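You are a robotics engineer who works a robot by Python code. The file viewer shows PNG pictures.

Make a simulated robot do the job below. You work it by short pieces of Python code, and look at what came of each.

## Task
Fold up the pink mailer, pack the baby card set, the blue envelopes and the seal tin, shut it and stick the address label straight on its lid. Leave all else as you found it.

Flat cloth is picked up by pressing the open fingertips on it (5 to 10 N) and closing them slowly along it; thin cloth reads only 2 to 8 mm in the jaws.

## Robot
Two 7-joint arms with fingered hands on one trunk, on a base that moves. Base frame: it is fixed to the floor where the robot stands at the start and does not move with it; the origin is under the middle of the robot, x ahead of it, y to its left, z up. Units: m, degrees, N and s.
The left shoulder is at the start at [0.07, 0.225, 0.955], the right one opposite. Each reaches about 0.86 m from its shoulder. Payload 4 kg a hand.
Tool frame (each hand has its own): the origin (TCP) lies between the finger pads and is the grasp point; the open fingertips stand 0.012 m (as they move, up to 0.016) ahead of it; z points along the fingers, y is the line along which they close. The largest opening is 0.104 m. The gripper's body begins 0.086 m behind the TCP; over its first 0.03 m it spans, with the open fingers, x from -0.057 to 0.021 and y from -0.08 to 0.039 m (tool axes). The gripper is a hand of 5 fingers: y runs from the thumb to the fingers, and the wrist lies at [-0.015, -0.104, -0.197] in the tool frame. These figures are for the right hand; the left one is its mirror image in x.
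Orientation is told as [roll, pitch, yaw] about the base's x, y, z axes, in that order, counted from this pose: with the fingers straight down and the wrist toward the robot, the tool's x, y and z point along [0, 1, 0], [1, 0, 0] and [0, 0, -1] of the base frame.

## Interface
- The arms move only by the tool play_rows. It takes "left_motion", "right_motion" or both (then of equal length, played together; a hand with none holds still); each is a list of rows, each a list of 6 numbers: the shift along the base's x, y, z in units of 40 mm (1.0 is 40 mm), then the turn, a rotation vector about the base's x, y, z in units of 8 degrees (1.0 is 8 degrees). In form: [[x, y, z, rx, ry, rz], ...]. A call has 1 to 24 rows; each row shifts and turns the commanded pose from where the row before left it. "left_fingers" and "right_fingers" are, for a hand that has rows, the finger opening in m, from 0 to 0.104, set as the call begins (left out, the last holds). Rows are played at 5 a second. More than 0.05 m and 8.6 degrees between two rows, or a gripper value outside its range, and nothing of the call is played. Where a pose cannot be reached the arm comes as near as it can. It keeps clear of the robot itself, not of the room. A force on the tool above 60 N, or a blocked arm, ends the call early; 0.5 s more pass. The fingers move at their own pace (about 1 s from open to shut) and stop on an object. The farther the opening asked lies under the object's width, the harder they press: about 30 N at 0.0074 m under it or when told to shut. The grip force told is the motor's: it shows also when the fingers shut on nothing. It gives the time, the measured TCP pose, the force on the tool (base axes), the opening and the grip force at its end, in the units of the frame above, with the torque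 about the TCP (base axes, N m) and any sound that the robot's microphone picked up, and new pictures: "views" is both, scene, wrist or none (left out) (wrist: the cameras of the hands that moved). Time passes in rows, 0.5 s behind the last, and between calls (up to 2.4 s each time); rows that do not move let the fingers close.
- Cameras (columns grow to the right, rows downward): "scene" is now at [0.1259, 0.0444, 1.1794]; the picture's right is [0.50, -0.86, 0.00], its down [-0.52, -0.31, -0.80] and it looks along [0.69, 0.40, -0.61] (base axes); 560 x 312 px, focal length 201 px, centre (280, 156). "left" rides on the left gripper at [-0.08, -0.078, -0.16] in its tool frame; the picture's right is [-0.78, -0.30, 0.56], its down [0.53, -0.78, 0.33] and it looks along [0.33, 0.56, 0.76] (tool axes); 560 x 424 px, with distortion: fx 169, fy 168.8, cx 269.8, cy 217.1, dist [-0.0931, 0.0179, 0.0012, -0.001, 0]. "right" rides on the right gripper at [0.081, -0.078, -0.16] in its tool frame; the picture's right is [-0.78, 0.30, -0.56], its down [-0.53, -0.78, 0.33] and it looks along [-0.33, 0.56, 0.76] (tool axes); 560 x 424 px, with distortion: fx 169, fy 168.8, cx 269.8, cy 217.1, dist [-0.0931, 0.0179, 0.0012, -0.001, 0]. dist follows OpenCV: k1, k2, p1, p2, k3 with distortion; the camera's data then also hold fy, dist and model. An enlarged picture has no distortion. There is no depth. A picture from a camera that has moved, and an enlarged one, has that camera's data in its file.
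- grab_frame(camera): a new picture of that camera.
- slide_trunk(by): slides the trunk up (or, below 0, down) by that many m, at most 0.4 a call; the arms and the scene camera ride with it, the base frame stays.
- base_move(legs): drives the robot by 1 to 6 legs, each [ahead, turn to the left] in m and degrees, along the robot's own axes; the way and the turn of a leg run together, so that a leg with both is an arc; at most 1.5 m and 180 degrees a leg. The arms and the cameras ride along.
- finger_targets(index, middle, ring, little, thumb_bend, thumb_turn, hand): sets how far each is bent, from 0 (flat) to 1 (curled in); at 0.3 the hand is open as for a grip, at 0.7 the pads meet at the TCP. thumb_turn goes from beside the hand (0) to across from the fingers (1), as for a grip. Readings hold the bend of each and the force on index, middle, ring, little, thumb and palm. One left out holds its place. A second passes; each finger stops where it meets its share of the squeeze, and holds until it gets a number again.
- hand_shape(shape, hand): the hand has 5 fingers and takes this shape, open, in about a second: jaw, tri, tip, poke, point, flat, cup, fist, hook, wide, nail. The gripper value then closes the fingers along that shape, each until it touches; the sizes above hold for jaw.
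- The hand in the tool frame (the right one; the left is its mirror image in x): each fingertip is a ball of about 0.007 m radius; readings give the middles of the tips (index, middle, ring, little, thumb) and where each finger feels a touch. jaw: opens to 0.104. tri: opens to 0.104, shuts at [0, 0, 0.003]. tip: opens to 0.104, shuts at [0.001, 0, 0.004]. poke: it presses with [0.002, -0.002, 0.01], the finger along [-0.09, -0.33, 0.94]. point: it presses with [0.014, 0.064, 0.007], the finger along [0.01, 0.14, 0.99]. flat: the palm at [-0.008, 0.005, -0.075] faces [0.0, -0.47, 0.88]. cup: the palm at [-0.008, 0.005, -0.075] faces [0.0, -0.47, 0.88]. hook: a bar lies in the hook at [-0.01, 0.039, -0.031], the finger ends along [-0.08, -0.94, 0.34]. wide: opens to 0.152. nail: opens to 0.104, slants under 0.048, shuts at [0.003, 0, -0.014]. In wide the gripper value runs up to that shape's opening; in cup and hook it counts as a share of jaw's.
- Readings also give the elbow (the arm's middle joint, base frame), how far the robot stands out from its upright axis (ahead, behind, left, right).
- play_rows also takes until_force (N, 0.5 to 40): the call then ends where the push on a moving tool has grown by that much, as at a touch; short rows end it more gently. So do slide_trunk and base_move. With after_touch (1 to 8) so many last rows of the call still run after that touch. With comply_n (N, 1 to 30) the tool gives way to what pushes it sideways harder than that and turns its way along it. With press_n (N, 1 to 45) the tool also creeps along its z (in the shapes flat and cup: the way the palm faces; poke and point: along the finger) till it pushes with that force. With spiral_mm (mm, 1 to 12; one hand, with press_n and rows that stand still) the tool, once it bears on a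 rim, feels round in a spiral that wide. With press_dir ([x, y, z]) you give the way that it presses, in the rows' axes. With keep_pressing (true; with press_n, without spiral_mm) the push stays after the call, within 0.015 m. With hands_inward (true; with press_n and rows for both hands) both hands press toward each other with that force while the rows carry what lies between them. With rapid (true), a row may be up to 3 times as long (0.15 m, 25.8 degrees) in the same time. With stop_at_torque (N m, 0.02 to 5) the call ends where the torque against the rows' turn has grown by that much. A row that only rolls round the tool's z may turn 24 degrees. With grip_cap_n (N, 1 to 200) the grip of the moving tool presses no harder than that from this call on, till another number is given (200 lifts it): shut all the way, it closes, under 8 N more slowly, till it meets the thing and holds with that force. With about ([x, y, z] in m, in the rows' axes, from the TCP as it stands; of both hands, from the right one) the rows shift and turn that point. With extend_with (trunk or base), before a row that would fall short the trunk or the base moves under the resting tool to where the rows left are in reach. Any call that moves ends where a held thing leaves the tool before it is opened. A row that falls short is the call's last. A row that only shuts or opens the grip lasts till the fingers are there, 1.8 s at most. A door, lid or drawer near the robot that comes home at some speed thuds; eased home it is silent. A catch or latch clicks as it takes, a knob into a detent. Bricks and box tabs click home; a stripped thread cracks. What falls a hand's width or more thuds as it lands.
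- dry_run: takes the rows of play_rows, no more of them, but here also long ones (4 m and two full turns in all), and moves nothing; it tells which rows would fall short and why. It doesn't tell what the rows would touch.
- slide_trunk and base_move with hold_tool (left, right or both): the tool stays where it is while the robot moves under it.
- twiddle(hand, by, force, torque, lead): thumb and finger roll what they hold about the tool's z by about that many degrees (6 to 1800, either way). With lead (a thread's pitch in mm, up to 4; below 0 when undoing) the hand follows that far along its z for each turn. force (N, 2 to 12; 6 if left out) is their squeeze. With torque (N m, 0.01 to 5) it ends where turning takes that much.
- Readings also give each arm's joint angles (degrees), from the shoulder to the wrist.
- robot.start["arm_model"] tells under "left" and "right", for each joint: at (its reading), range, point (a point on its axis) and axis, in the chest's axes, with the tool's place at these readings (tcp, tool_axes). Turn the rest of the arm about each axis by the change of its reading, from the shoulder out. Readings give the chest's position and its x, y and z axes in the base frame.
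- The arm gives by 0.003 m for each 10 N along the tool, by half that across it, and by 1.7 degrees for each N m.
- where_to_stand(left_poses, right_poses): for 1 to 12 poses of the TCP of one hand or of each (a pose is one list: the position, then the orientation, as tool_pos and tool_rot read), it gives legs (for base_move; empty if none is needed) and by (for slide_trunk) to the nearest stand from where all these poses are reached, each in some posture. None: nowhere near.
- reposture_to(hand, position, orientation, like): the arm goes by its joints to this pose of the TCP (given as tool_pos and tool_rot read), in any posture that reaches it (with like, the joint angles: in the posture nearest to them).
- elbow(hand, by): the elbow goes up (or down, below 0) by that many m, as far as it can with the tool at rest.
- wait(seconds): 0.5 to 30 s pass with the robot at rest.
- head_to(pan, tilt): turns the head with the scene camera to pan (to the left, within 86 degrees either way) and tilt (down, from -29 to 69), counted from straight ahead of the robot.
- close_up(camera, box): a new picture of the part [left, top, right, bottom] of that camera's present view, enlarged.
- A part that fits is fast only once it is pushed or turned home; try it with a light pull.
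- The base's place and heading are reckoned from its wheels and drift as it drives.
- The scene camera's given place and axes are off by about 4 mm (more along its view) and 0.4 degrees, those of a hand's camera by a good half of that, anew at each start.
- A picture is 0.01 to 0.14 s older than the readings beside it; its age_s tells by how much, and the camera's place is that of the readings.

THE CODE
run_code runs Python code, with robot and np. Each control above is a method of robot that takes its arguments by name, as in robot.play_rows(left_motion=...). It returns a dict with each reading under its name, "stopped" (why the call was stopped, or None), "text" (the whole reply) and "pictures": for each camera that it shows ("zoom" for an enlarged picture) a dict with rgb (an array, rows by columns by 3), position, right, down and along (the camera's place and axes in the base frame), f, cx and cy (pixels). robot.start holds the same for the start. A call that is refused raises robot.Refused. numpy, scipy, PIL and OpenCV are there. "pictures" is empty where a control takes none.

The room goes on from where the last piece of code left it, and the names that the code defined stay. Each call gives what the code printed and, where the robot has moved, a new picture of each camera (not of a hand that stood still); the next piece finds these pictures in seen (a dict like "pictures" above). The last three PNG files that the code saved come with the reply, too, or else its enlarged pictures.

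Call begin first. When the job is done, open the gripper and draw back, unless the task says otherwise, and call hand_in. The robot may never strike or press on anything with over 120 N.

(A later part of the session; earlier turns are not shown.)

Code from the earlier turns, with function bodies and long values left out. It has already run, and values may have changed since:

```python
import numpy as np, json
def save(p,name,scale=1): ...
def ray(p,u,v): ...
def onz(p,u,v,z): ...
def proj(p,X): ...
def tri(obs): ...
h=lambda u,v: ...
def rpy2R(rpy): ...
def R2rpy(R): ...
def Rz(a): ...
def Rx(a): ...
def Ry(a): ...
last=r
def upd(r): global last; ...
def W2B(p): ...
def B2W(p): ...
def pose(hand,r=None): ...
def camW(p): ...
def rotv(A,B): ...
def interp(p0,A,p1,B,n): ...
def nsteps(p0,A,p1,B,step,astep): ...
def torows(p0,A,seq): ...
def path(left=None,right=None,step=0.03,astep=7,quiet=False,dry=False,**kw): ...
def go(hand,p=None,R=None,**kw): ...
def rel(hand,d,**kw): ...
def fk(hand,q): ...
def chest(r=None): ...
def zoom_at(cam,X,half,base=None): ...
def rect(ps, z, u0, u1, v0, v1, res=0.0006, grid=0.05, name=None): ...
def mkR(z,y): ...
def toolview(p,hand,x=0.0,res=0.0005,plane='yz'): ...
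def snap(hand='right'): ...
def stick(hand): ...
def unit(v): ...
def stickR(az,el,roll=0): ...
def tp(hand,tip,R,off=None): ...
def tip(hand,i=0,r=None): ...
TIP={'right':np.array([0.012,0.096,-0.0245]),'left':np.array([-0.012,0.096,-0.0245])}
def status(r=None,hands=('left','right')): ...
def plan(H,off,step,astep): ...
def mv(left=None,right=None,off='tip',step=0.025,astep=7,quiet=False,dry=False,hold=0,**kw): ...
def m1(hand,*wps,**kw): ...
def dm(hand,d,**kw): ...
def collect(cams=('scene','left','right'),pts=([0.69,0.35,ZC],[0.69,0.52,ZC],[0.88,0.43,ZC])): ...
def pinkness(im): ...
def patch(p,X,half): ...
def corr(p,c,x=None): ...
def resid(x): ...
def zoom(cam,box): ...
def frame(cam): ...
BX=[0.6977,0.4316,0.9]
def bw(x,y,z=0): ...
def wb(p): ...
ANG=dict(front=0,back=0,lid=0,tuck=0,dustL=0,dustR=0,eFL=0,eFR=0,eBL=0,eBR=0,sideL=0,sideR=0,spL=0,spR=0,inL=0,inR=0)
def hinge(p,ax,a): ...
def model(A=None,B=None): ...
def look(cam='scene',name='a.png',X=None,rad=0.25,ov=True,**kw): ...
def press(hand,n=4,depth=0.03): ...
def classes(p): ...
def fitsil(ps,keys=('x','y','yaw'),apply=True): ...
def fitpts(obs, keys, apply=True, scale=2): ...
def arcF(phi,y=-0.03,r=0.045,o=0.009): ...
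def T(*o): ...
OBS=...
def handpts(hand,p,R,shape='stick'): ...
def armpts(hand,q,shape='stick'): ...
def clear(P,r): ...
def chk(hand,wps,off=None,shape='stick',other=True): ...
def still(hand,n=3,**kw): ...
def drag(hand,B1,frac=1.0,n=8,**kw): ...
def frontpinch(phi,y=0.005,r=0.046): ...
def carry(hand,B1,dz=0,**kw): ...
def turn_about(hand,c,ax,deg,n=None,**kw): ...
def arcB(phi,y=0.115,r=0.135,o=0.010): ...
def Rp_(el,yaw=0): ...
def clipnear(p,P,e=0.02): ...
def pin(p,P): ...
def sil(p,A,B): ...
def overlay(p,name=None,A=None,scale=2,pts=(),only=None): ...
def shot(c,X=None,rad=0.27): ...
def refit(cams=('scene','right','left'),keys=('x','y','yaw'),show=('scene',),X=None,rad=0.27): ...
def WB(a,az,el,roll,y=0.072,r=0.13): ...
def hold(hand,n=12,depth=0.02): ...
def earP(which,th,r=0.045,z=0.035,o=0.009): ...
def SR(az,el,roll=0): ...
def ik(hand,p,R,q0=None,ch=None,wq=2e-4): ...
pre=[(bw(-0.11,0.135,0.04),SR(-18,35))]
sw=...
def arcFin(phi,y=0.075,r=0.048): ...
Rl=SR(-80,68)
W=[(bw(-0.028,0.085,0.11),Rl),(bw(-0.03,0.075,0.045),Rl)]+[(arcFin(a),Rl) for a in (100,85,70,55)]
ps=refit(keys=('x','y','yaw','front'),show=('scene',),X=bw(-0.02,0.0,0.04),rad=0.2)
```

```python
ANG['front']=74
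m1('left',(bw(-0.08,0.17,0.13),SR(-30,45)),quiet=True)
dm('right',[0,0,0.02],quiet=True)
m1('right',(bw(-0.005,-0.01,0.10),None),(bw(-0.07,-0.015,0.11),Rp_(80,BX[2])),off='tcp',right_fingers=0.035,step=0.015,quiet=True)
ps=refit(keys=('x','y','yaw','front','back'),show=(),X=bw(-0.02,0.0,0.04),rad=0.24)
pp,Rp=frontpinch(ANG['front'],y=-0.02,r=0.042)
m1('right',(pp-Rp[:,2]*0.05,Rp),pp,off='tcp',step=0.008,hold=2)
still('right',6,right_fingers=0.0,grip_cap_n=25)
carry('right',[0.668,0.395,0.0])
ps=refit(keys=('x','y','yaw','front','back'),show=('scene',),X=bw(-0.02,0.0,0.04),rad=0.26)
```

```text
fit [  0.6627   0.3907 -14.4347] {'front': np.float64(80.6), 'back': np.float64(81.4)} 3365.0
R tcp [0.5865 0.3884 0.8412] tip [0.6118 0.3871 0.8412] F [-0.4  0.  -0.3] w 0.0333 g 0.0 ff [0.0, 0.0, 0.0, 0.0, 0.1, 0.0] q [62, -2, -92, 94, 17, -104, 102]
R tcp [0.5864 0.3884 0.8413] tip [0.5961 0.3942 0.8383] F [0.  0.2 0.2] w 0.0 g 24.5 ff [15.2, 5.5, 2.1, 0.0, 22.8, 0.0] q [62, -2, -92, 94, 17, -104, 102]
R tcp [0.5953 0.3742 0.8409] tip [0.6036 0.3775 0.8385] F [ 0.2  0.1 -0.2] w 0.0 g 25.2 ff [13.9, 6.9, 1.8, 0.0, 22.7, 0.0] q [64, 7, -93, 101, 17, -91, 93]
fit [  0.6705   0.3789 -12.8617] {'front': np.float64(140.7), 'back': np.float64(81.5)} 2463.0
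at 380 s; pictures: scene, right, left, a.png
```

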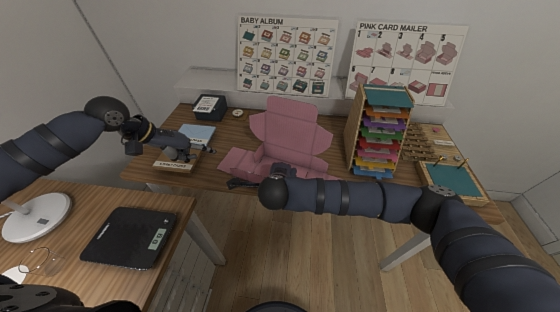

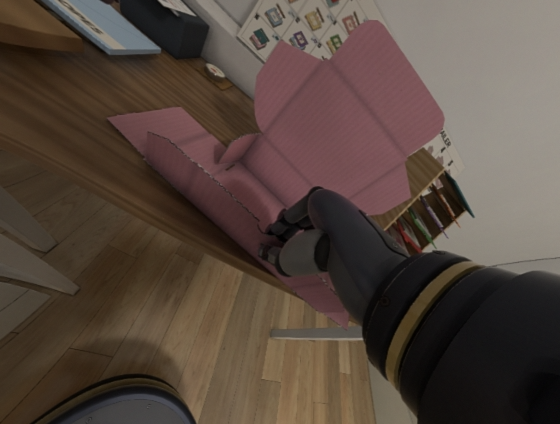

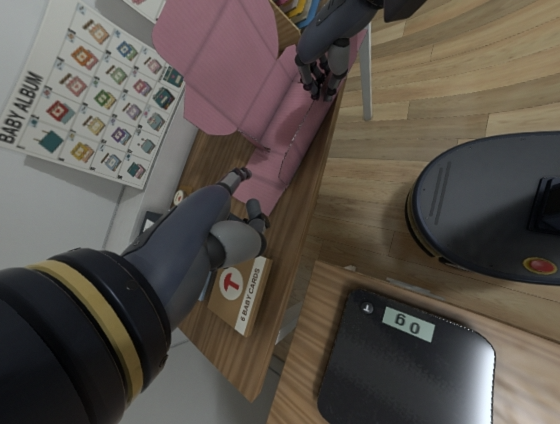

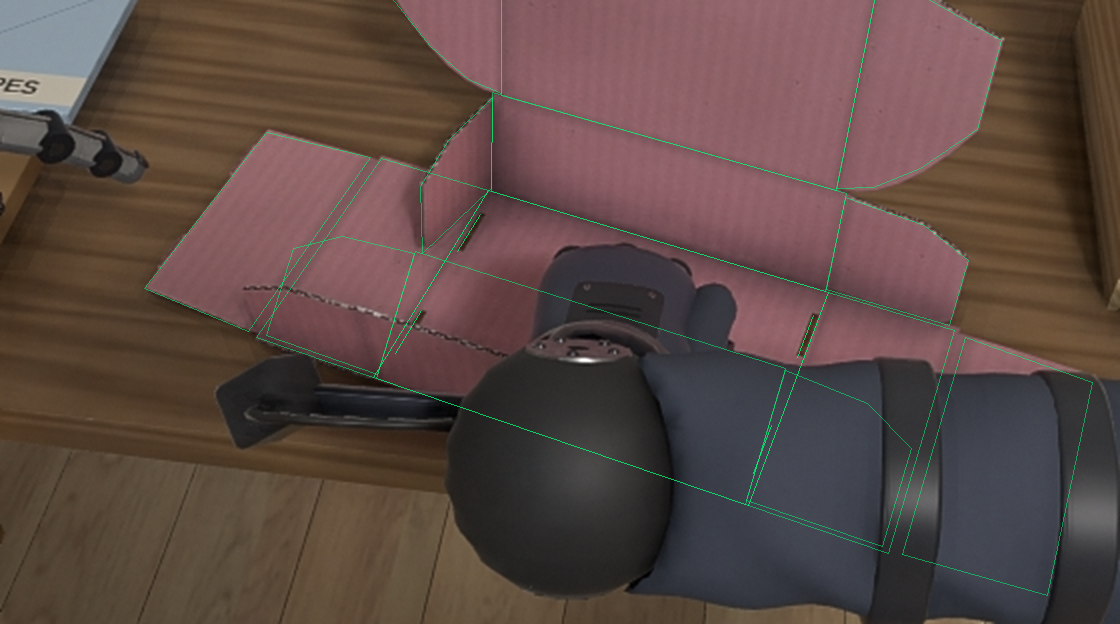

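```python
ANG['front']=80
fitpts([(ps['scene'],'eFL',2,243,289)],['front','eFL'])
p,R=pose('right');m1('right',(p,Rp_(82,BX[2]+6)),off='tcp',astep=3,quiet=True)
still('right',8,press_n=8,press_dir=[0,0,-1],keep_pressing=True);print(last['right_fingertips'])
ps=refit(keys=('x','y','yaw','back'),show=('scene','left'),X=bw(-0.02,0.03,0.04),rad=0.2)
```

```text
fit [  0.6705   0.3789 -12.8617] {'front': np.float64(51.2), 'eFL': np.float64(24.2)} [-0. -0.]
R tcp [0.5949 0.3737 0.8402] tip [0.6046 0.3792 0.8377] F [-0.8 -0.6  7.3] w 0.0 g 25.3 ff [17.9, 5.9, 0.8, 0.0, 24.3, 0.1] q [63, 4, -91, 98, 18, -97, 96]
[[0.0066, 0.0085, 0.0038], [-0.0108, 0.0052, 0.0034], [-0.027, 0.0032, 0.0002], [-0.0415, 0.0044, -0.0119], [0.0005, -0.0044, 0.002]]
fit [  0.671    0.3703 -18.8483] {'back': np.float64(84.2)} 4657.0
at 383 s; pictures: scene, right, a.png, b.png
```

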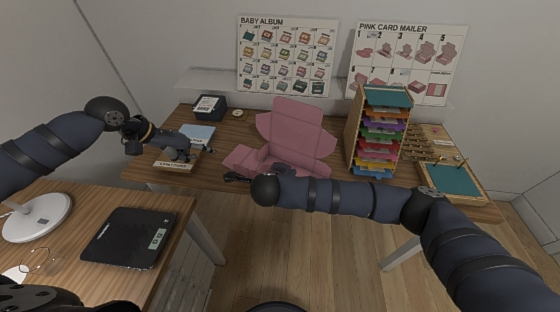

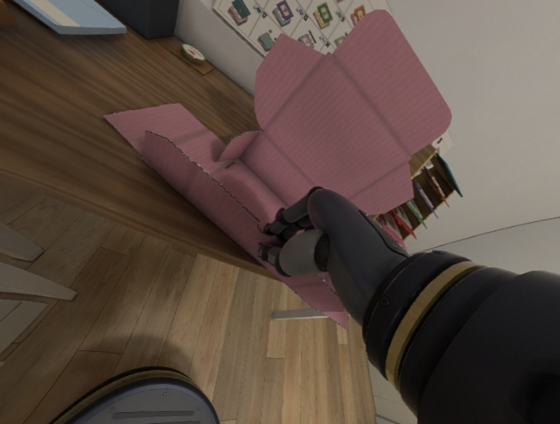

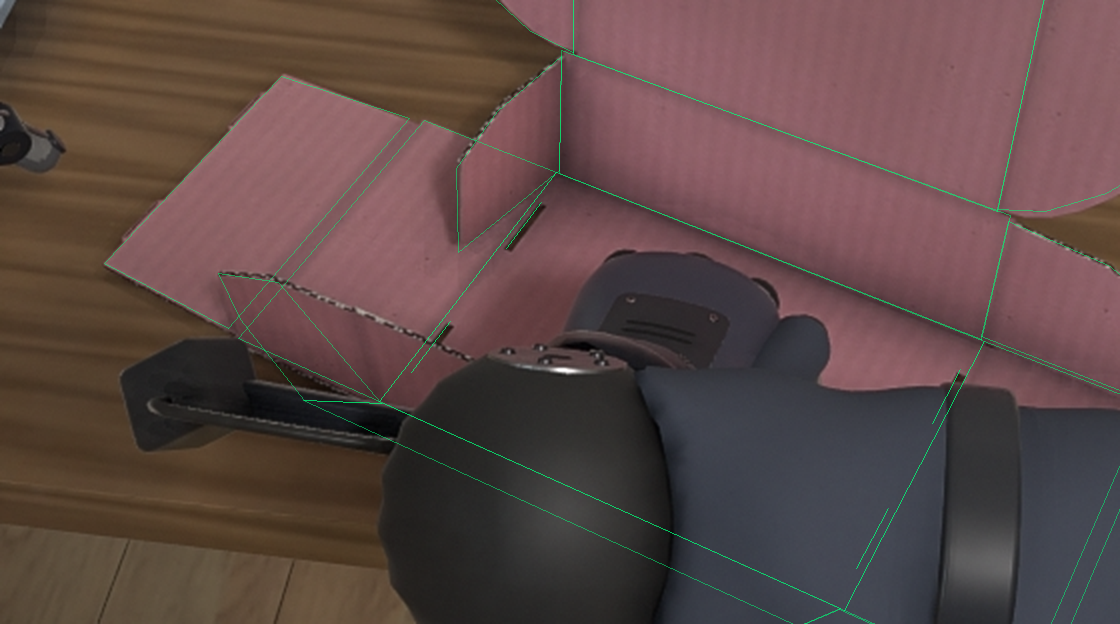

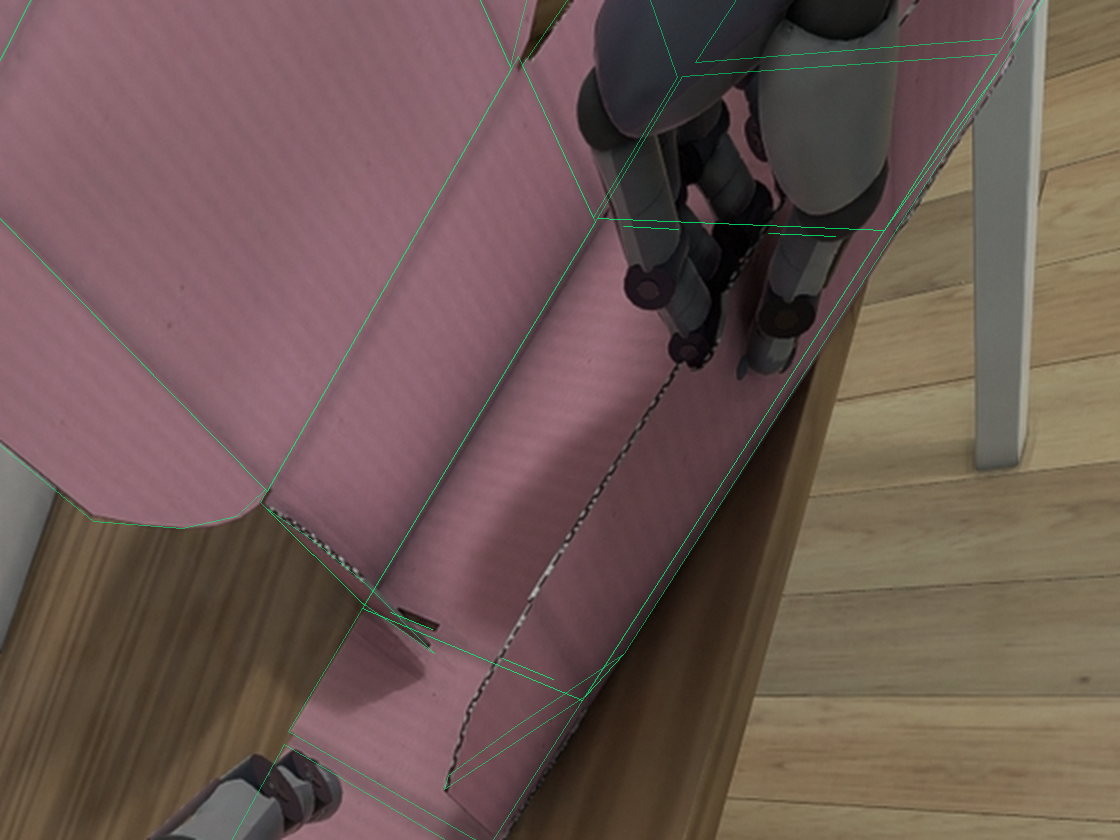

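```python
ANG.update(front=80,eFL=2)
dm('right',[0,0,0.002],quiet=True)
carry('right',[0.672,0.395,0.0])
still('right',8,press_n=8,press_dir=[0,0,-1],keep_pressing=True);print(last['right_fingertips'])
ps=refit(keys=('x','y','yaw','back'),show=('scene','left'),X=bw(-0.02,0.03,0.04),rad=0.2)
```

```text
R tcp [0.5992 0.3756 0.8397] tip [0.6066 0.3839 0.8371] F [-0.3 -0.2  3.5] w 0.0 g 25.4 ff [17.5, 4.8, 1.9, 0.1, 24.2, 0.0] q [65, 11, -92, 102, 20, -81, 83]
R tcp [0.5992 0.3756 0.8394] tip [0.6066 0.3839 0.8369] F [-0.5 -1.3  7.3] w 0.0 g 25.0 ff [19.1, 3.9, 2.1, 0.0, 25.6, 0.1] q [65, 11, -92, 102, 20, -81, 83]
[[0.0066, 0.0085, 0.0038], [-0.0108, 0.0041, 0.0027], [-0.0272, -0.0009, -0.0006], [-0.0415, 0.0044, -0.0119], [0.0007, -0.0056, 0.0027]]
fit [ 0.6712  0.3935 -3.519 ] {'back': np.float64(83.0)} 3237.0
at 388 s; pictures: scene, right, a.png, b.png
```

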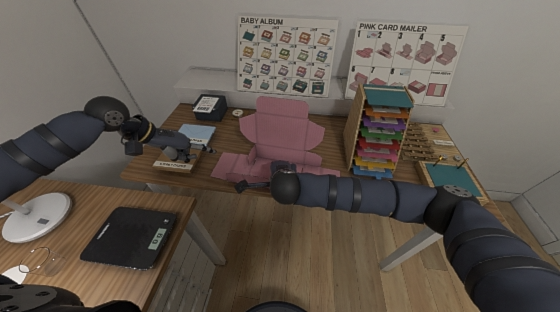

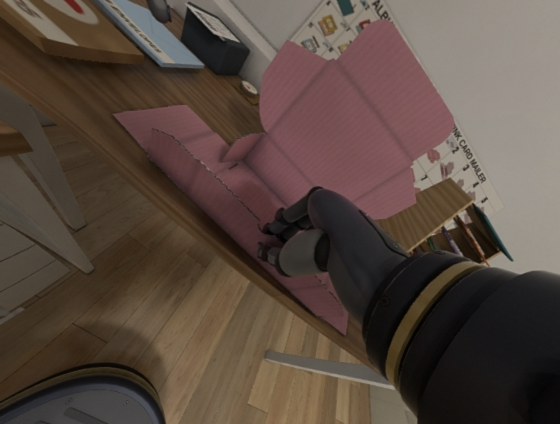

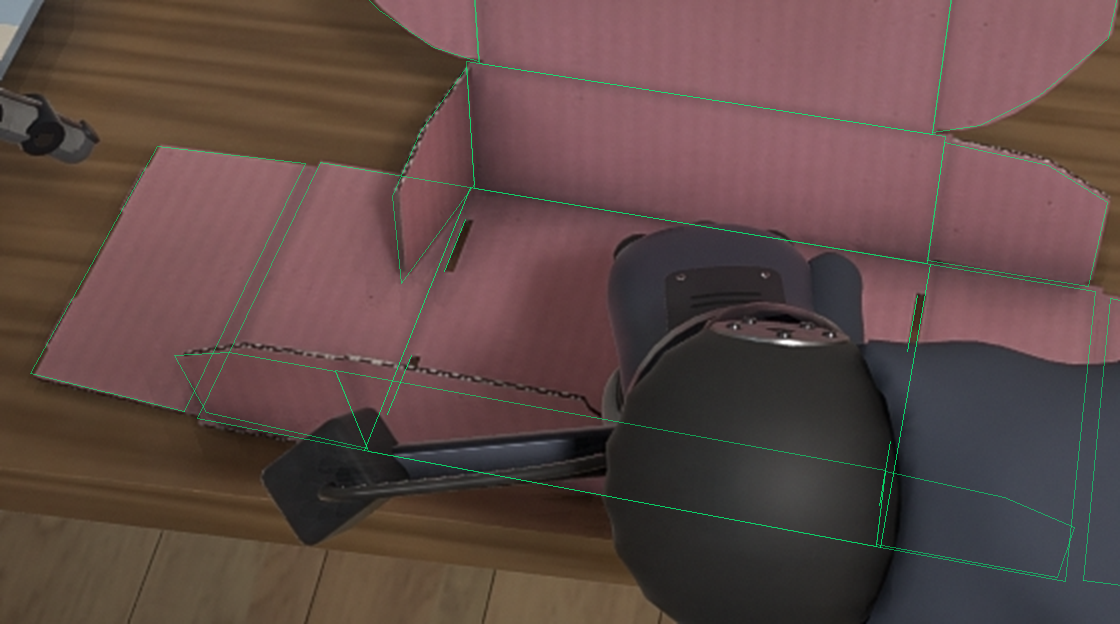

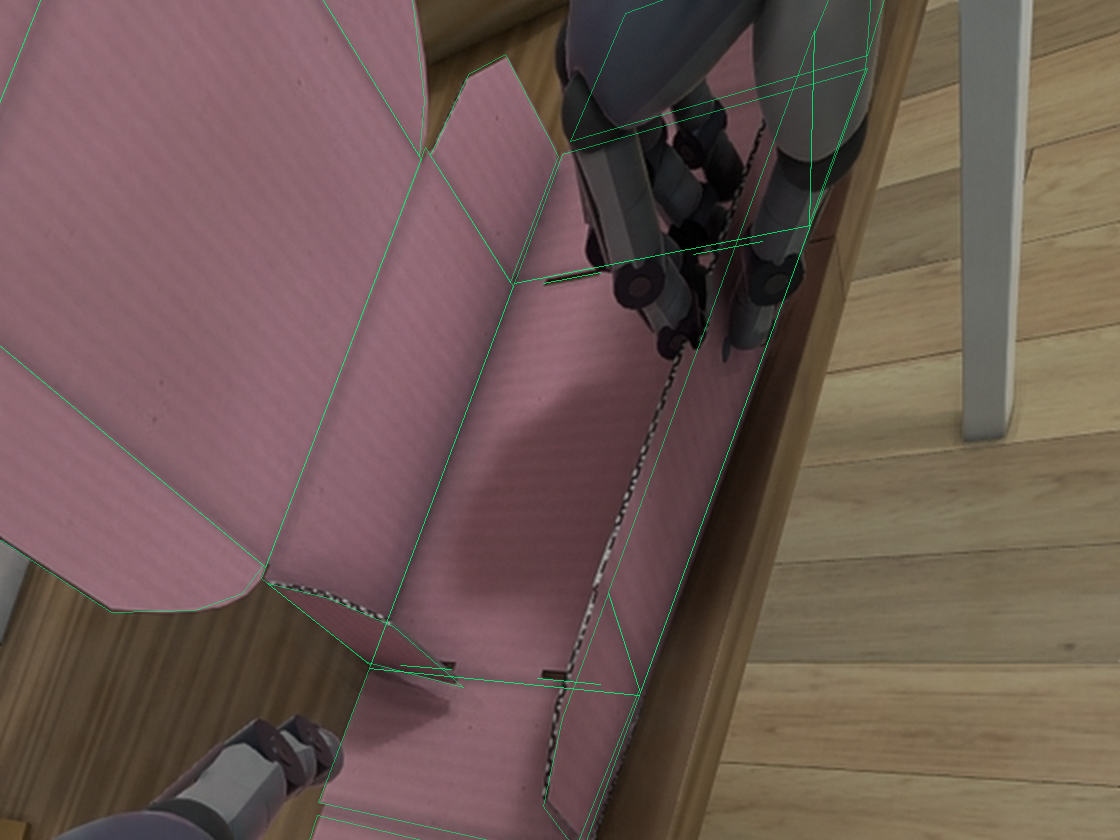

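```python
ANG.update(front=85,eFL=0)
def earW(which,L,el=40,z=0.028,r=0.049): return [(earP(which,t,r=r,z=z),SR(az,el)) for t,az in L]
pre=[(bw(-0.11,0.15,0.09),SR(-18,40)),(bw(-0.10,0.142,0.03),SR(-18,40))]
sw=earW('FL',[(-5,-18),(10,-22),(25,-30),(40,-40),(55,-50),(70,-58),(85,-66),(100,-70),(112,-72),(122,-74)])
m1('left',*pre,step=0.015,quiet=True)
m1('left',*sw[:4],step=0.005,astep=3,hold=2)
ANG['eFL']=42
ps=refit(keys=('x','y','yaw'),show=('scene','right'),X=bw(-0.03,0.08,0.04),rad=0.16)
```

```text
L tcp [0.5754 0.6066 0.8102] tip [0.6369 0.5322 0.8296] F [-0.2  0.1 -0.1] w 0.0449 g 0.2 ff [0.2, 0.0, 0.0, 0.0, 0.1, 0.0] q [22, 69, -39, 108, 76, -48, -16]
fit [ 0.6704  0.394  -4.0052] {} 1938.0
at 396 s; pictures: scene, left, a.png, b.png
```

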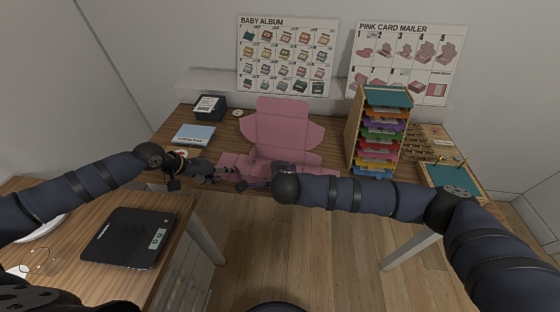

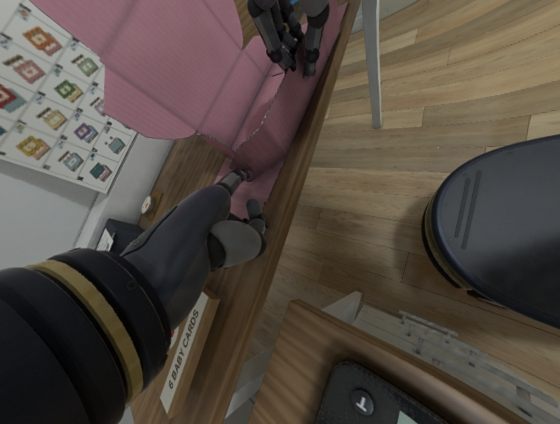

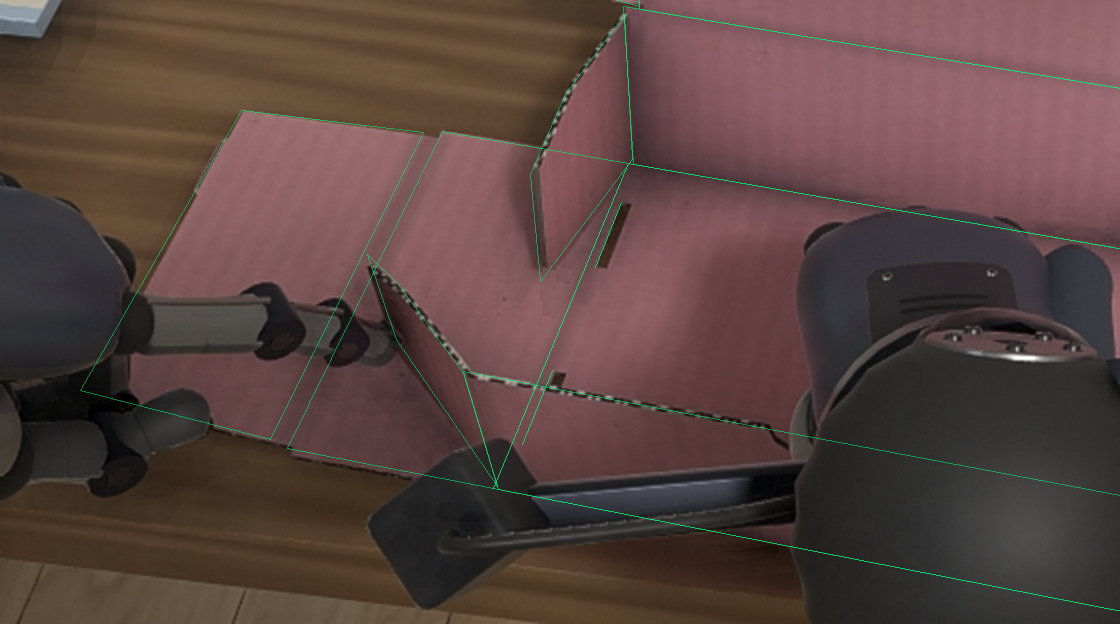

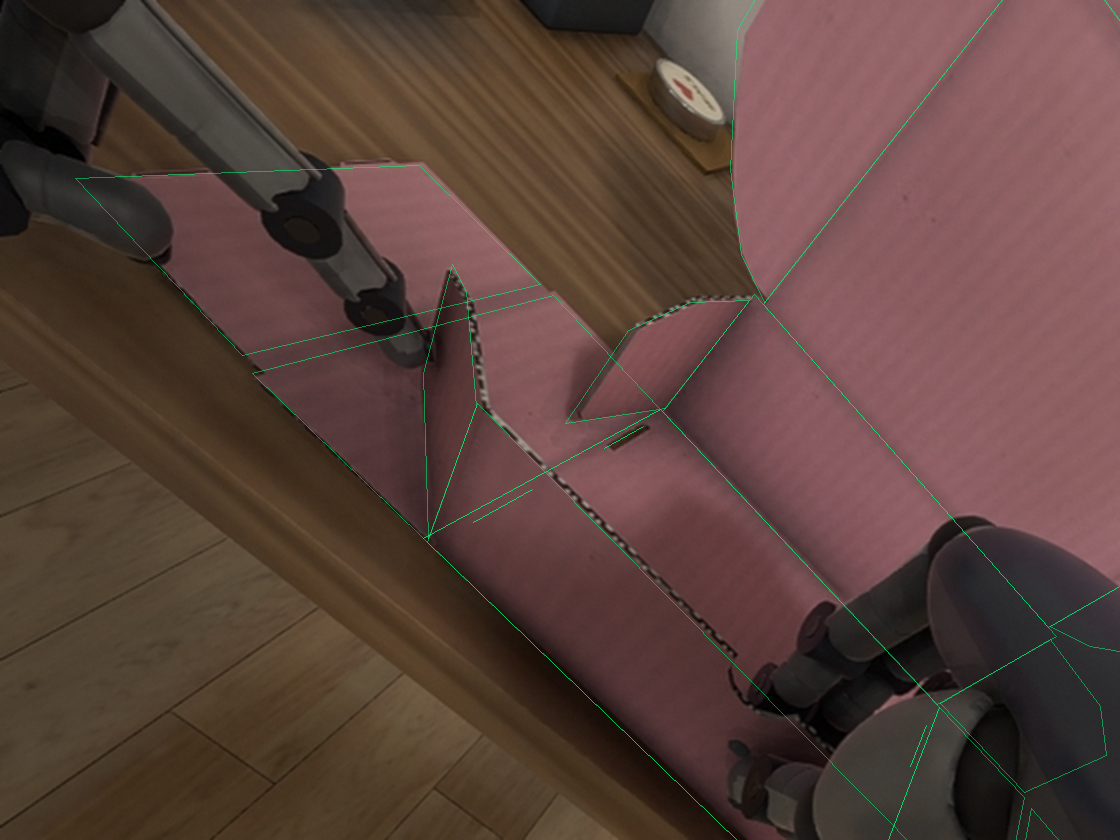

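```python
_status=status
def status(r=None,hands=('left','right')):
    _status(r,hands);r=r or last
    for hd in hands:
        c={k:v for k,v in clear(*armpts(hd,r[hd+'_joint angles'],'x')).items() if k in('lamp','rack','ledge','printer','desk')}
        if c: print('  near',hd,c)
print(B2W(last['left_elbow']))
m1('left',*sw[4:],step=0.005,astep=3,hold=5)
ANG['eFL']=122
ps=refit(keys=None,show=(),cams=('scene',),X=bw(-0.02,0.06,0.04),rad=0.16);overlay(ps['scene'],'c.png')
m1('left',(bw(-0.025,0.125,0.035),None),(bw(-0.03,0.17,0.09),SR(-60,45)),step=0.008,hold=3)
ANG['eFL']=85
ps=refit(keys=('x','y','yaw'),show=('scene','left'),X=bw(-0.02,0.06,0.04),rad=0.16)
```

```text
[0.2469 0.8281 1.0651]
L tcp [0.6449 0.5688 0.8087] tip [0.6585 0.4641 0.837 ] F [ 0.1  0.4 -0.1] w 0.0514 g 0.3 ff [0.3, 0.0, 0.0, 0.0, 0.0, 0.1] q [42, 49, -44, 81, 89, -73, -60]
L tcp [0.6223 0.6577 0.8815] tip [0.6548 0.5639 0.8931] F [ 0.  -0.4 -0.1] w 0.0452 g 0.0 ff [0.0, 0.0, 0.0, 0.0, 0.0, 0.0] q [42, 63, -40, 90, 91, -75, -48]
fit [ 0.6712  0.3941 -3.5807] {} 3056.0
at 405 s; pictures: scene, left, c.png, a.png, b.png
```

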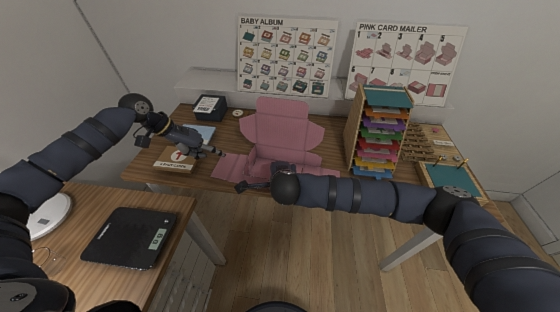

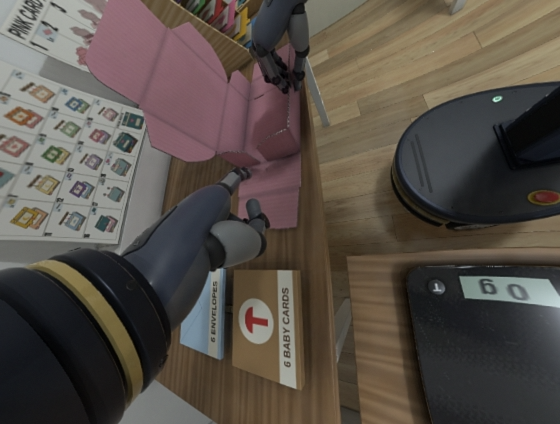

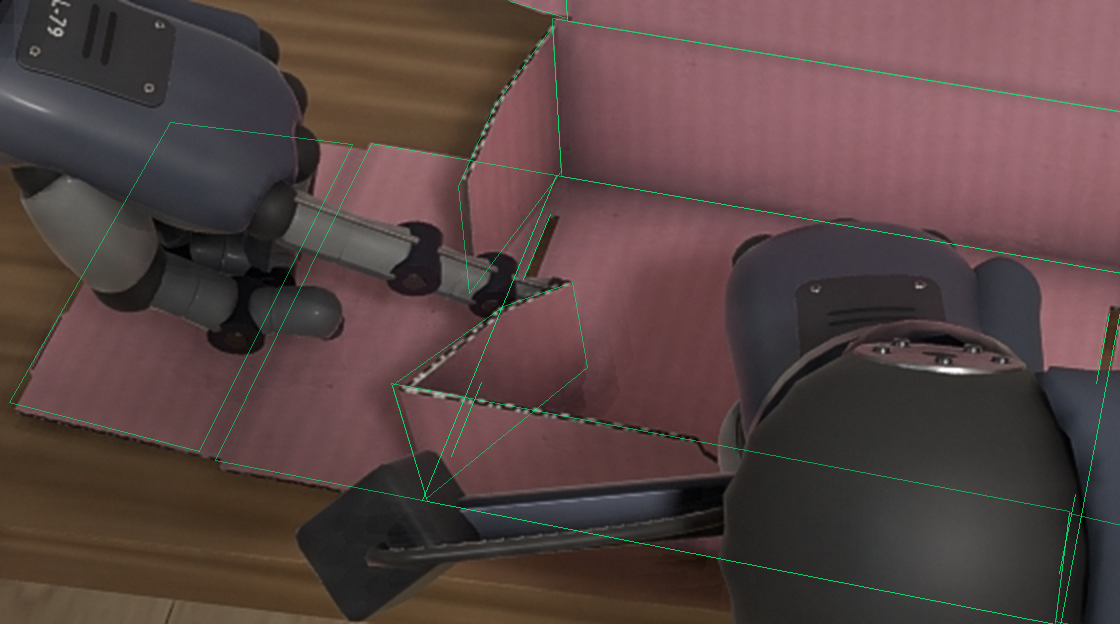

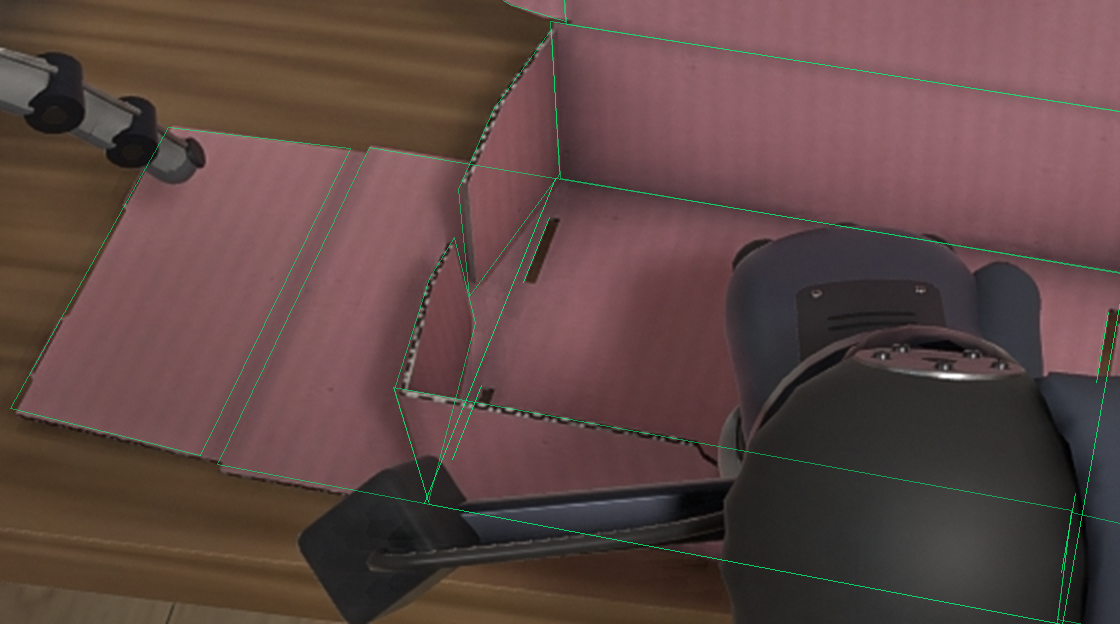

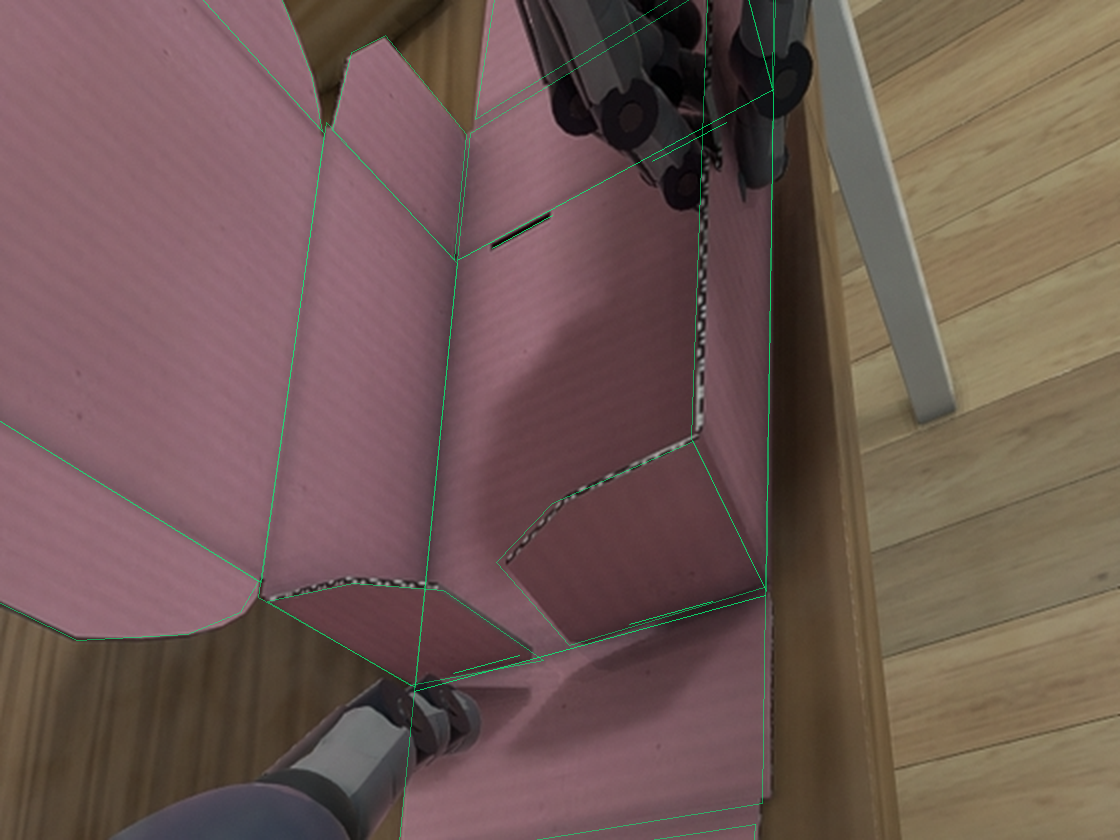

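```python
ANG.update(eFL=84,eBL=83)
m1('left',([0.60,0.62,0.98],rpy2R([0,-10,-25])),off='tcp',quiet=True)
upd(robot.hand_shape(shape='jaw',hand='left'))
dm('right',[0,0,0.0025],quiet=True)
carry('right',[0.668,0.44,-9.0])
still('right',5,right_fingers=0.035)
p,R=pose('right');m1('right',p-R[:,2]*0.05,([0.58,0.25,0.97],Rp_(70,15)),off='tcp',step=0.015)
stick('right');TIP['right']=np.array([0.012,0.096,-0.0245])
ps=refit(keys=('x','y','yaw','front','back'),show=('scene',),X=bw(-0.02,0.0,0.04),rad=0.26)
```

```text
R tcp [0.5953 0.4273 0.8397] tip [0.6006 0.4354 0.8376] F [-0.3 -1.9  4.6] w 0.0 g 25.2 ff [16.3, 2.5, 4.1, 0.0, 21.6, 0.0] q [64, 0, -92, 93, 19, -87, 87]
R tcp [0.5954 0.4276 0.8395] tip [0.6188 0.4368 0.8379] F [-0.1 -0.   0.4] w 0.0343 g 0.1 ff [0.1, 0.0, 0.0, 0.0, 0.0, 0.0] q [64, 0, -92, 93, 19, -87, 87]
R tcp [0.5785 0.2494 0.9671] tip [0.6002 0.2618 0.9708] F [-0.6 -0.6 -0.3] w 0.0343 g 0.2 ff [0.0, 0.0, 0.1, 0.0, 0.0, 0.0] q [72, 38, -86, 133, 19, -82, 79]
right [0.0, 1.0, 1.0, 1.0, 1.0, 0.93] [0.0121, 0.0982, -0.027]
fit [ 0.6707  0.4439 -2.2649] {'front': np.float64(72.8), 'back': np.float64(81.9)} 3311.0
at 422 s; pictures: scene, right, left, a.png
```

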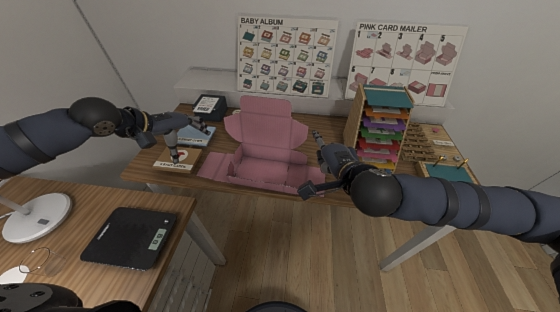

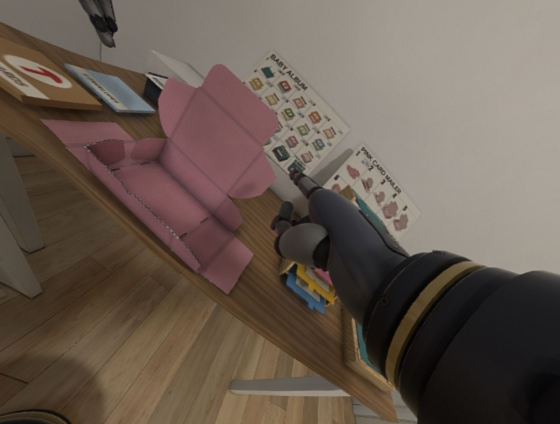

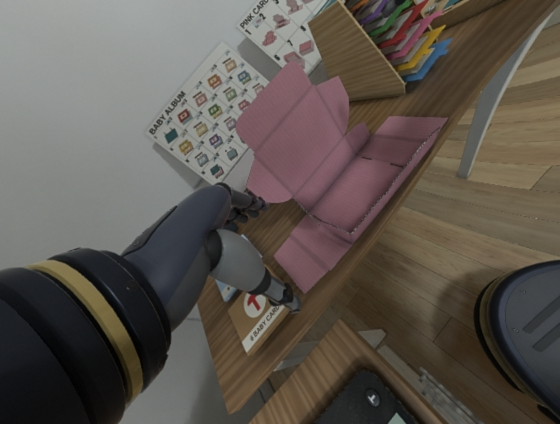

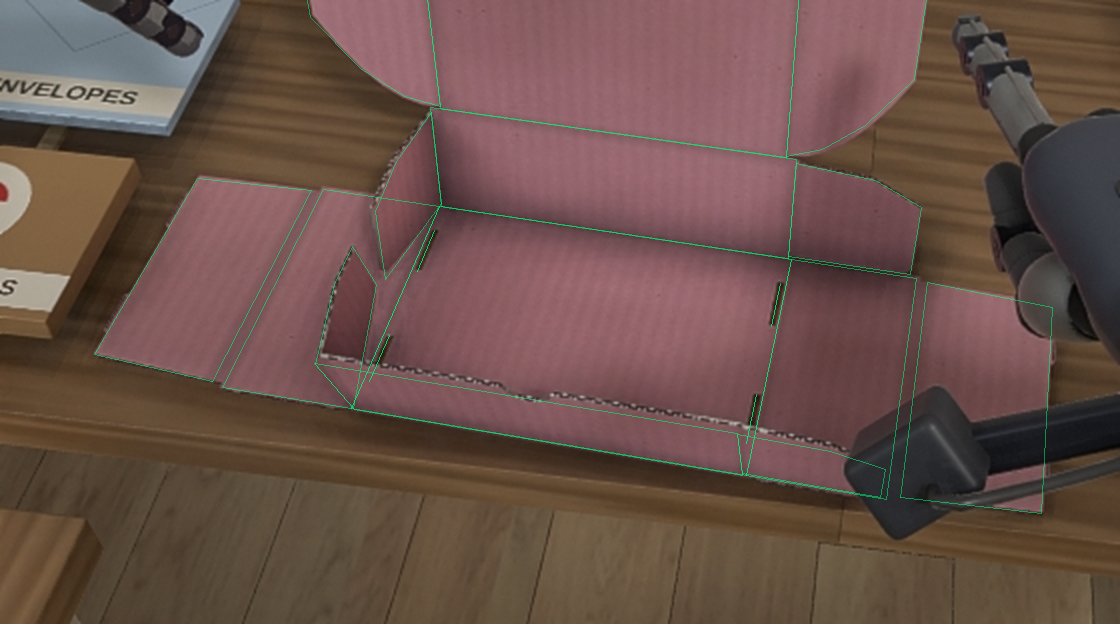

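```python
ANG['front']=77
pp,Rp=frontpinch(ANG['front'],y=0.022,r=0.042);Rp=Rz(-12)@Rp_(80,BX[2])
m1('left',(pp-Rp[:,2]*0.06+[0,0.03,0.02],Rp),pp-Rp[:,2]*0.045,off='tcp',left_fingers=0.035,step=0.02,quiet=True)
m1('left',pp,off='tcp',step=0.008,hold=2)
still('left',6,left_fingers=0.0,grip_cap_n=25)
ps=refit(keys=('x','y','yaw'),show=(),X=bw(-0.02,0.0,0.04),rad=0.26)
carry('left',[0.666,0.444,-7.0])
still('left',8,press_n=8,press_dir=[0,0,-1],keep_pressing=True)
ps=refit(keys=('x','y','yaw','back'),show=('scene','right'),X=bw(-0.02,-0.03,0.04),rad=0.22)
```

```text
L tcp [0.5961 0.47   0.841 ] tip [0.6198 0.4577 0.8412] F [ 0.2  0.1 -0. ] w 0.0335 g 0.1 ff [0.0, 0.0, 0.0, 0.0, 0.1, 0.1] q [24, 50, -46, 125, 18, -65, 48]
L tcp [0.596  0.4696 0.8412] tip [0.6005 0.462  0.8363] F [ 0.  -0.1  0.3] w 0.0 g 24.4 ff [14.5, 6.2, 3.2, 0.0, 23.9, 0.1] q [24, 50, -46, 125, 19, -65, 48]
fit [ 0.6641  0.442  -3.6065] {} 3381.0
L tcp [0.5991 0.4763 0.8417] tip [0.6031 0.4684 0.8368] F [ 0.3 -0.   0.1] w 0.0 g 25.1 ff [15.1, 6.1, 2.3, 0.0, 23.6, 0.0] q [25, 53, -46, 124, 23, -60, 45]
L tcp [0.5994 0.4744 0.8416] tip [0.6035 0.4665 0.8368] F [-0.2  0.9  6.9] w 0.0 g 24.4 ff [16.0, 6.0, 2.5, 0.0, 24.3, 0.0] q [24, 53, -46, 124, 22, -60, 45]
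fit [ 0.6663  0.4454 -5.1231] {'back': np.float64(82.1)} 4242.0
at 432 s; pictures: scene, left, a.png, b.png
```

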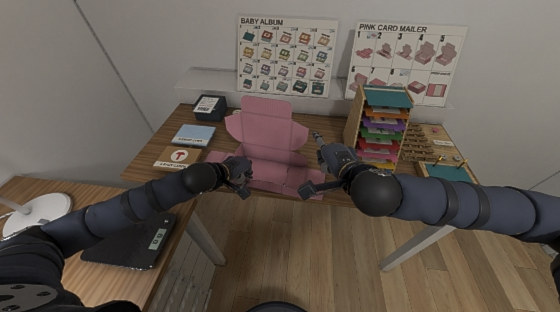

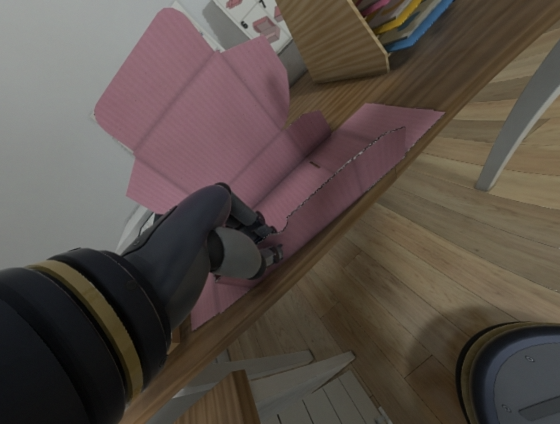

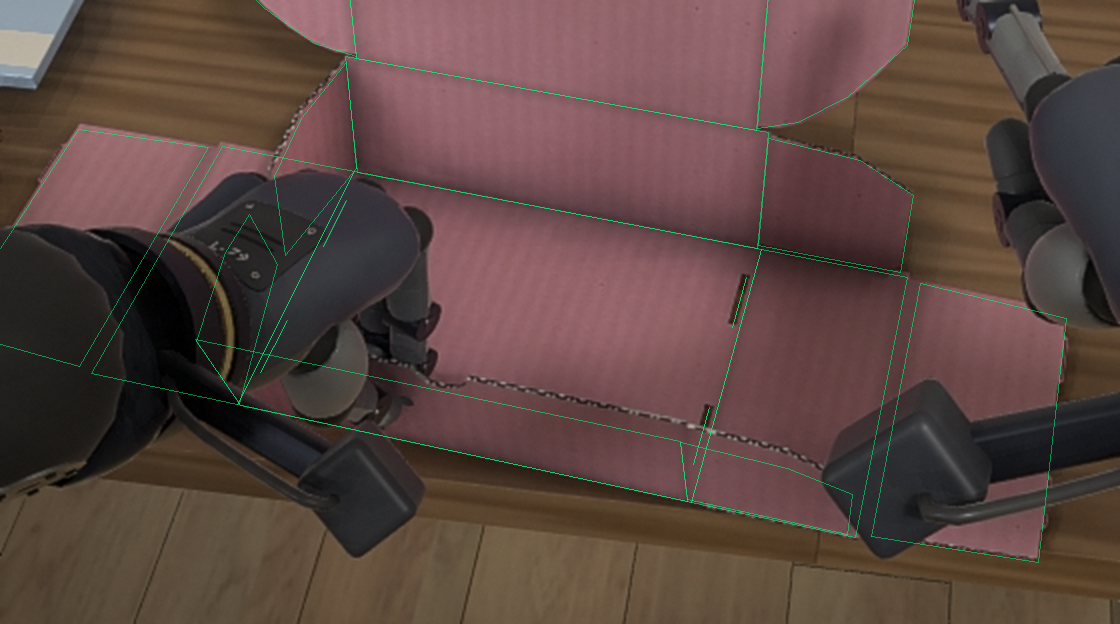

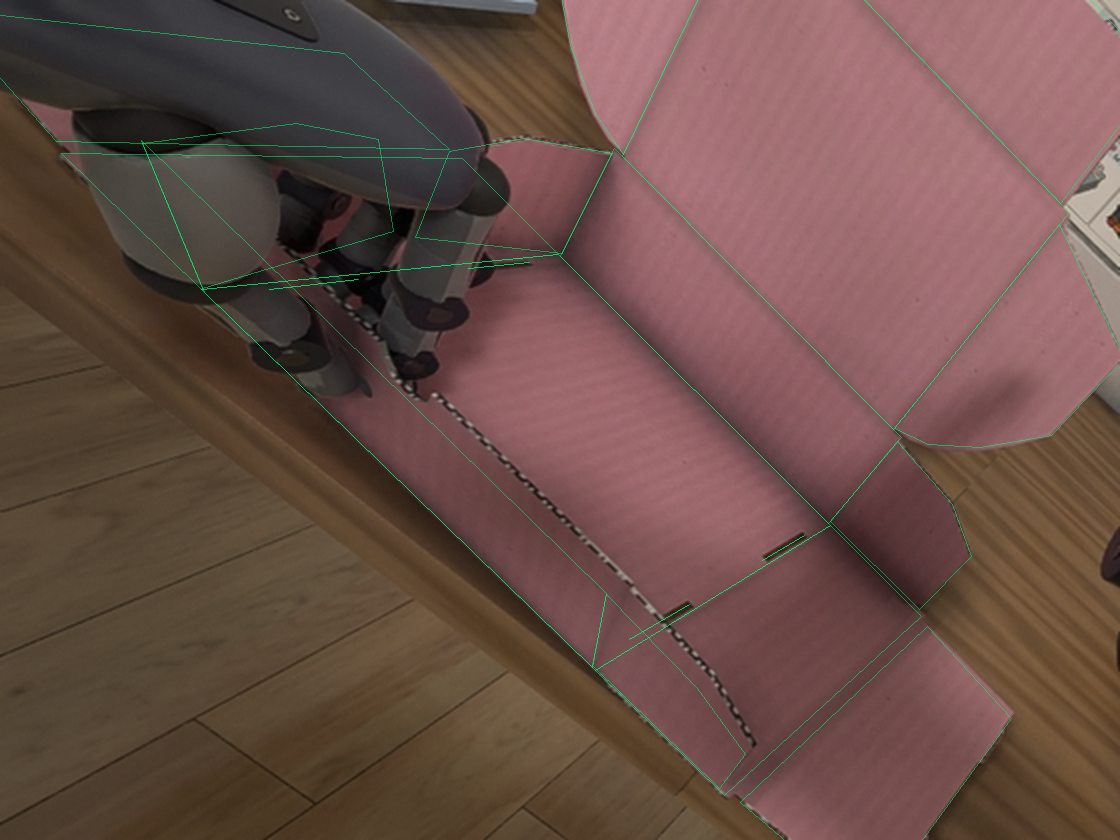

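```python
ANG['front']=85
pre=[(bw(0.04,-0.19,0.12),SR(55,33)),(bw(0.09,-0.175,0.05),SR(66,35)),(earP('BR',-20,z=0.032),SR(68,35))]
sw=[(earP('BR',t,z=0.032,r=0.047),SR(az,35)) for t,az in [(0,70),(20,72),(35,72),(50,70),(65,68),(80,66),(95,64),(108,64),(120,64)]]
chk('right',pre+sw[::2])
```

```text
[0.689 0.253 0.922] [68, 49, -78, 105, 71, -48, 5] err 0.000 0.0 {'rack': (0.019, 20)} other 0.208
[0.74  0.263 0.852] [63, 35, -75, 77, 88, -49, -30] err 0.000 0.0 {'rack': (-0.021, 17), 'table': (0.037, 25)} other 0.232
[0.744 0.306 0.834] [63, 29, -76, 72, 86, -48, -31] err 0.000 0.0 {'rack': (-0.021, 16), 'table': (0.019, 25)} other 0.207
[0.728 0.299 0.834] [62, 31, -76, 74, 87, -49, -33] err 0.000 0.0 {'rack': (-0.013, 16), 'table': (0.019, 25)} other 0.203
[0.7   0.305 0.834] [61, 33, -76, 81, 86, -48, -31] err 0.000 0.0 {'rack': (0.01, 16), 'table': (0.019, 25)} other 0.185
[0.683 0.322 0.834] [60, 34, -78, 89, 76, -46, -16] err 0.000 0.0 {'table': (0.019, 25)} other 0.164
[0.676 0.346 0.834] [59, 32, -78, 92, 66, -47, -3] err 0.000 0.0 {'table': (0.019, 25)} other 0.143
[0.68  0.367 0.834] [59, 29, -78, 90, 64, -48, -2] err 0.000 0.0 {'table': (0.019, 25)} other 0.130
at 432 s; pictures: none, as the robot has not moved
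```

```python
OBS['rack']=([0.695,-0.04,0.8],[0.93,0.138,0.87]);OBS['rack2']=([0.73,-0.04,0.87],[0.93,0.138,0.95]);OBS['rack3']=([0.775,-0.04,0.95],[0.93,0.138,1.04])
pre=[(bw(0.04,-0.18,0.12),SR(52,35)),(bw(0.088,-0.17,0.05),SR(60,38)),(earP('BR',-24,z=0.032),SR(62,38))]
sw=[(earP('BR',t,z=0.032,r=0.047),SR(az,37)) for t,az in [(-5,63),(20,66),(35,68),(50,68),(65,68),(80,66),(95,64),(108,64),(120,64)]]
chk('right',pre+sw[:4])
```

```text
[0.69  0.263 0.922] [69, 46, -80, 106, 67, -51, 13] err 0.000 0.0 {} other 0.199
[0.739 0.268 0.852] [66, 36, -79, 83, 79, -49, -14] err 0.000 0.0 {'rack': (0.004, 29), 'rack2': (0.004, 29)} other 0.227
[0.747 0.307 0.834] [65, 29, -80, 76, 79, -48, -16] err 0.000 0.0 {'table': (0.024, 25), 'rack2': (0.012, 16)} other 0.208
[0.733 0.3   0.834] [64, 32, -80, 80, 79, -47, -17] err 0.000 0.0 {'rack': (0.034, 29), 'table': (0.022, 25), 'rack2': (0.021, 16)} other 0.205
[0.712 0.3   0.834] [63, 34, -80, 83, 80, -47, -19] err 0.000 0.0 {'rack': (0.035, 29), 'table': (0.022, 25), 'rack2': (0.033, 16)} other 0.194
[0.7   0.305 0.834] [63, 34, -80, 84, 81, -47, -20] err 0.000 0.0 {'rack': (0.04, 29), 'table': (0.022, 25), 'rack2': (0.04, 16)} other 0.185
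[0.69  0.313 0.834] [63, 34, -81, 87, 79, -47, -17] err 0.000 0.0 {'table': (0.022, 25)} other 0.175
at 432 s; pictures: none, as the robot has not moved
```

```python
pre=[(bw(0.03,-0.17,0.11),SR(45,42)),(bw(0.04,-0.169,0.04),SR(40,45)),(bw(0.082,-0.169,0.035),SR(38,45)),(bw(0.092,-0.15,0.033),SR(52,42)),(earP('BR',-24,z=0.032),SR(60,40))]
chk('right',pre+sw[:1])
```

```text
[0.681 0.273 0.912] [71, 42, -81, 109, 62, -63, 27] err 0.000 0.0 {} other 0.182
[0.691 0.273 0.842] [66, 38, -84, 103, 54, -61, 33] err 0.000 0.0 {'table': (0.034, 22)} other 0.151
[0.733 0.27  0.836] [67, 34, -83, 94, 57, -59, 29] err 0.000 0.0 {'rack': (0.024, 29), 'table': (0.029, 22), 'rack2': (0.038, 20)} other 0.163
[0.745 0.288 0.834] [66, 32, -81, 84, 68, -52, 4] err 0.000 0.0 {'rack': (0.028, 29), 'table': (0.027, 22), 'rack2': (0.03, 29)} other 0.197
[0.747 0.307 0.834] [66, 29, -80, 77, 76, -50, -11] err 0.000 0.0 {'table': (0.026, 22), 'rack2': (0.017, 16)} other 0.208
[0.733 0.3   0.834] [63, 32, -79, 80, 79, -47, -17] err 0.000 0.0 {'rack': (0.034, 29), 'table': (0.022, 25), 'rack2': (0.021, 16)} other 0.205
at 432 s; pictures: none, as the robot has not moved
```

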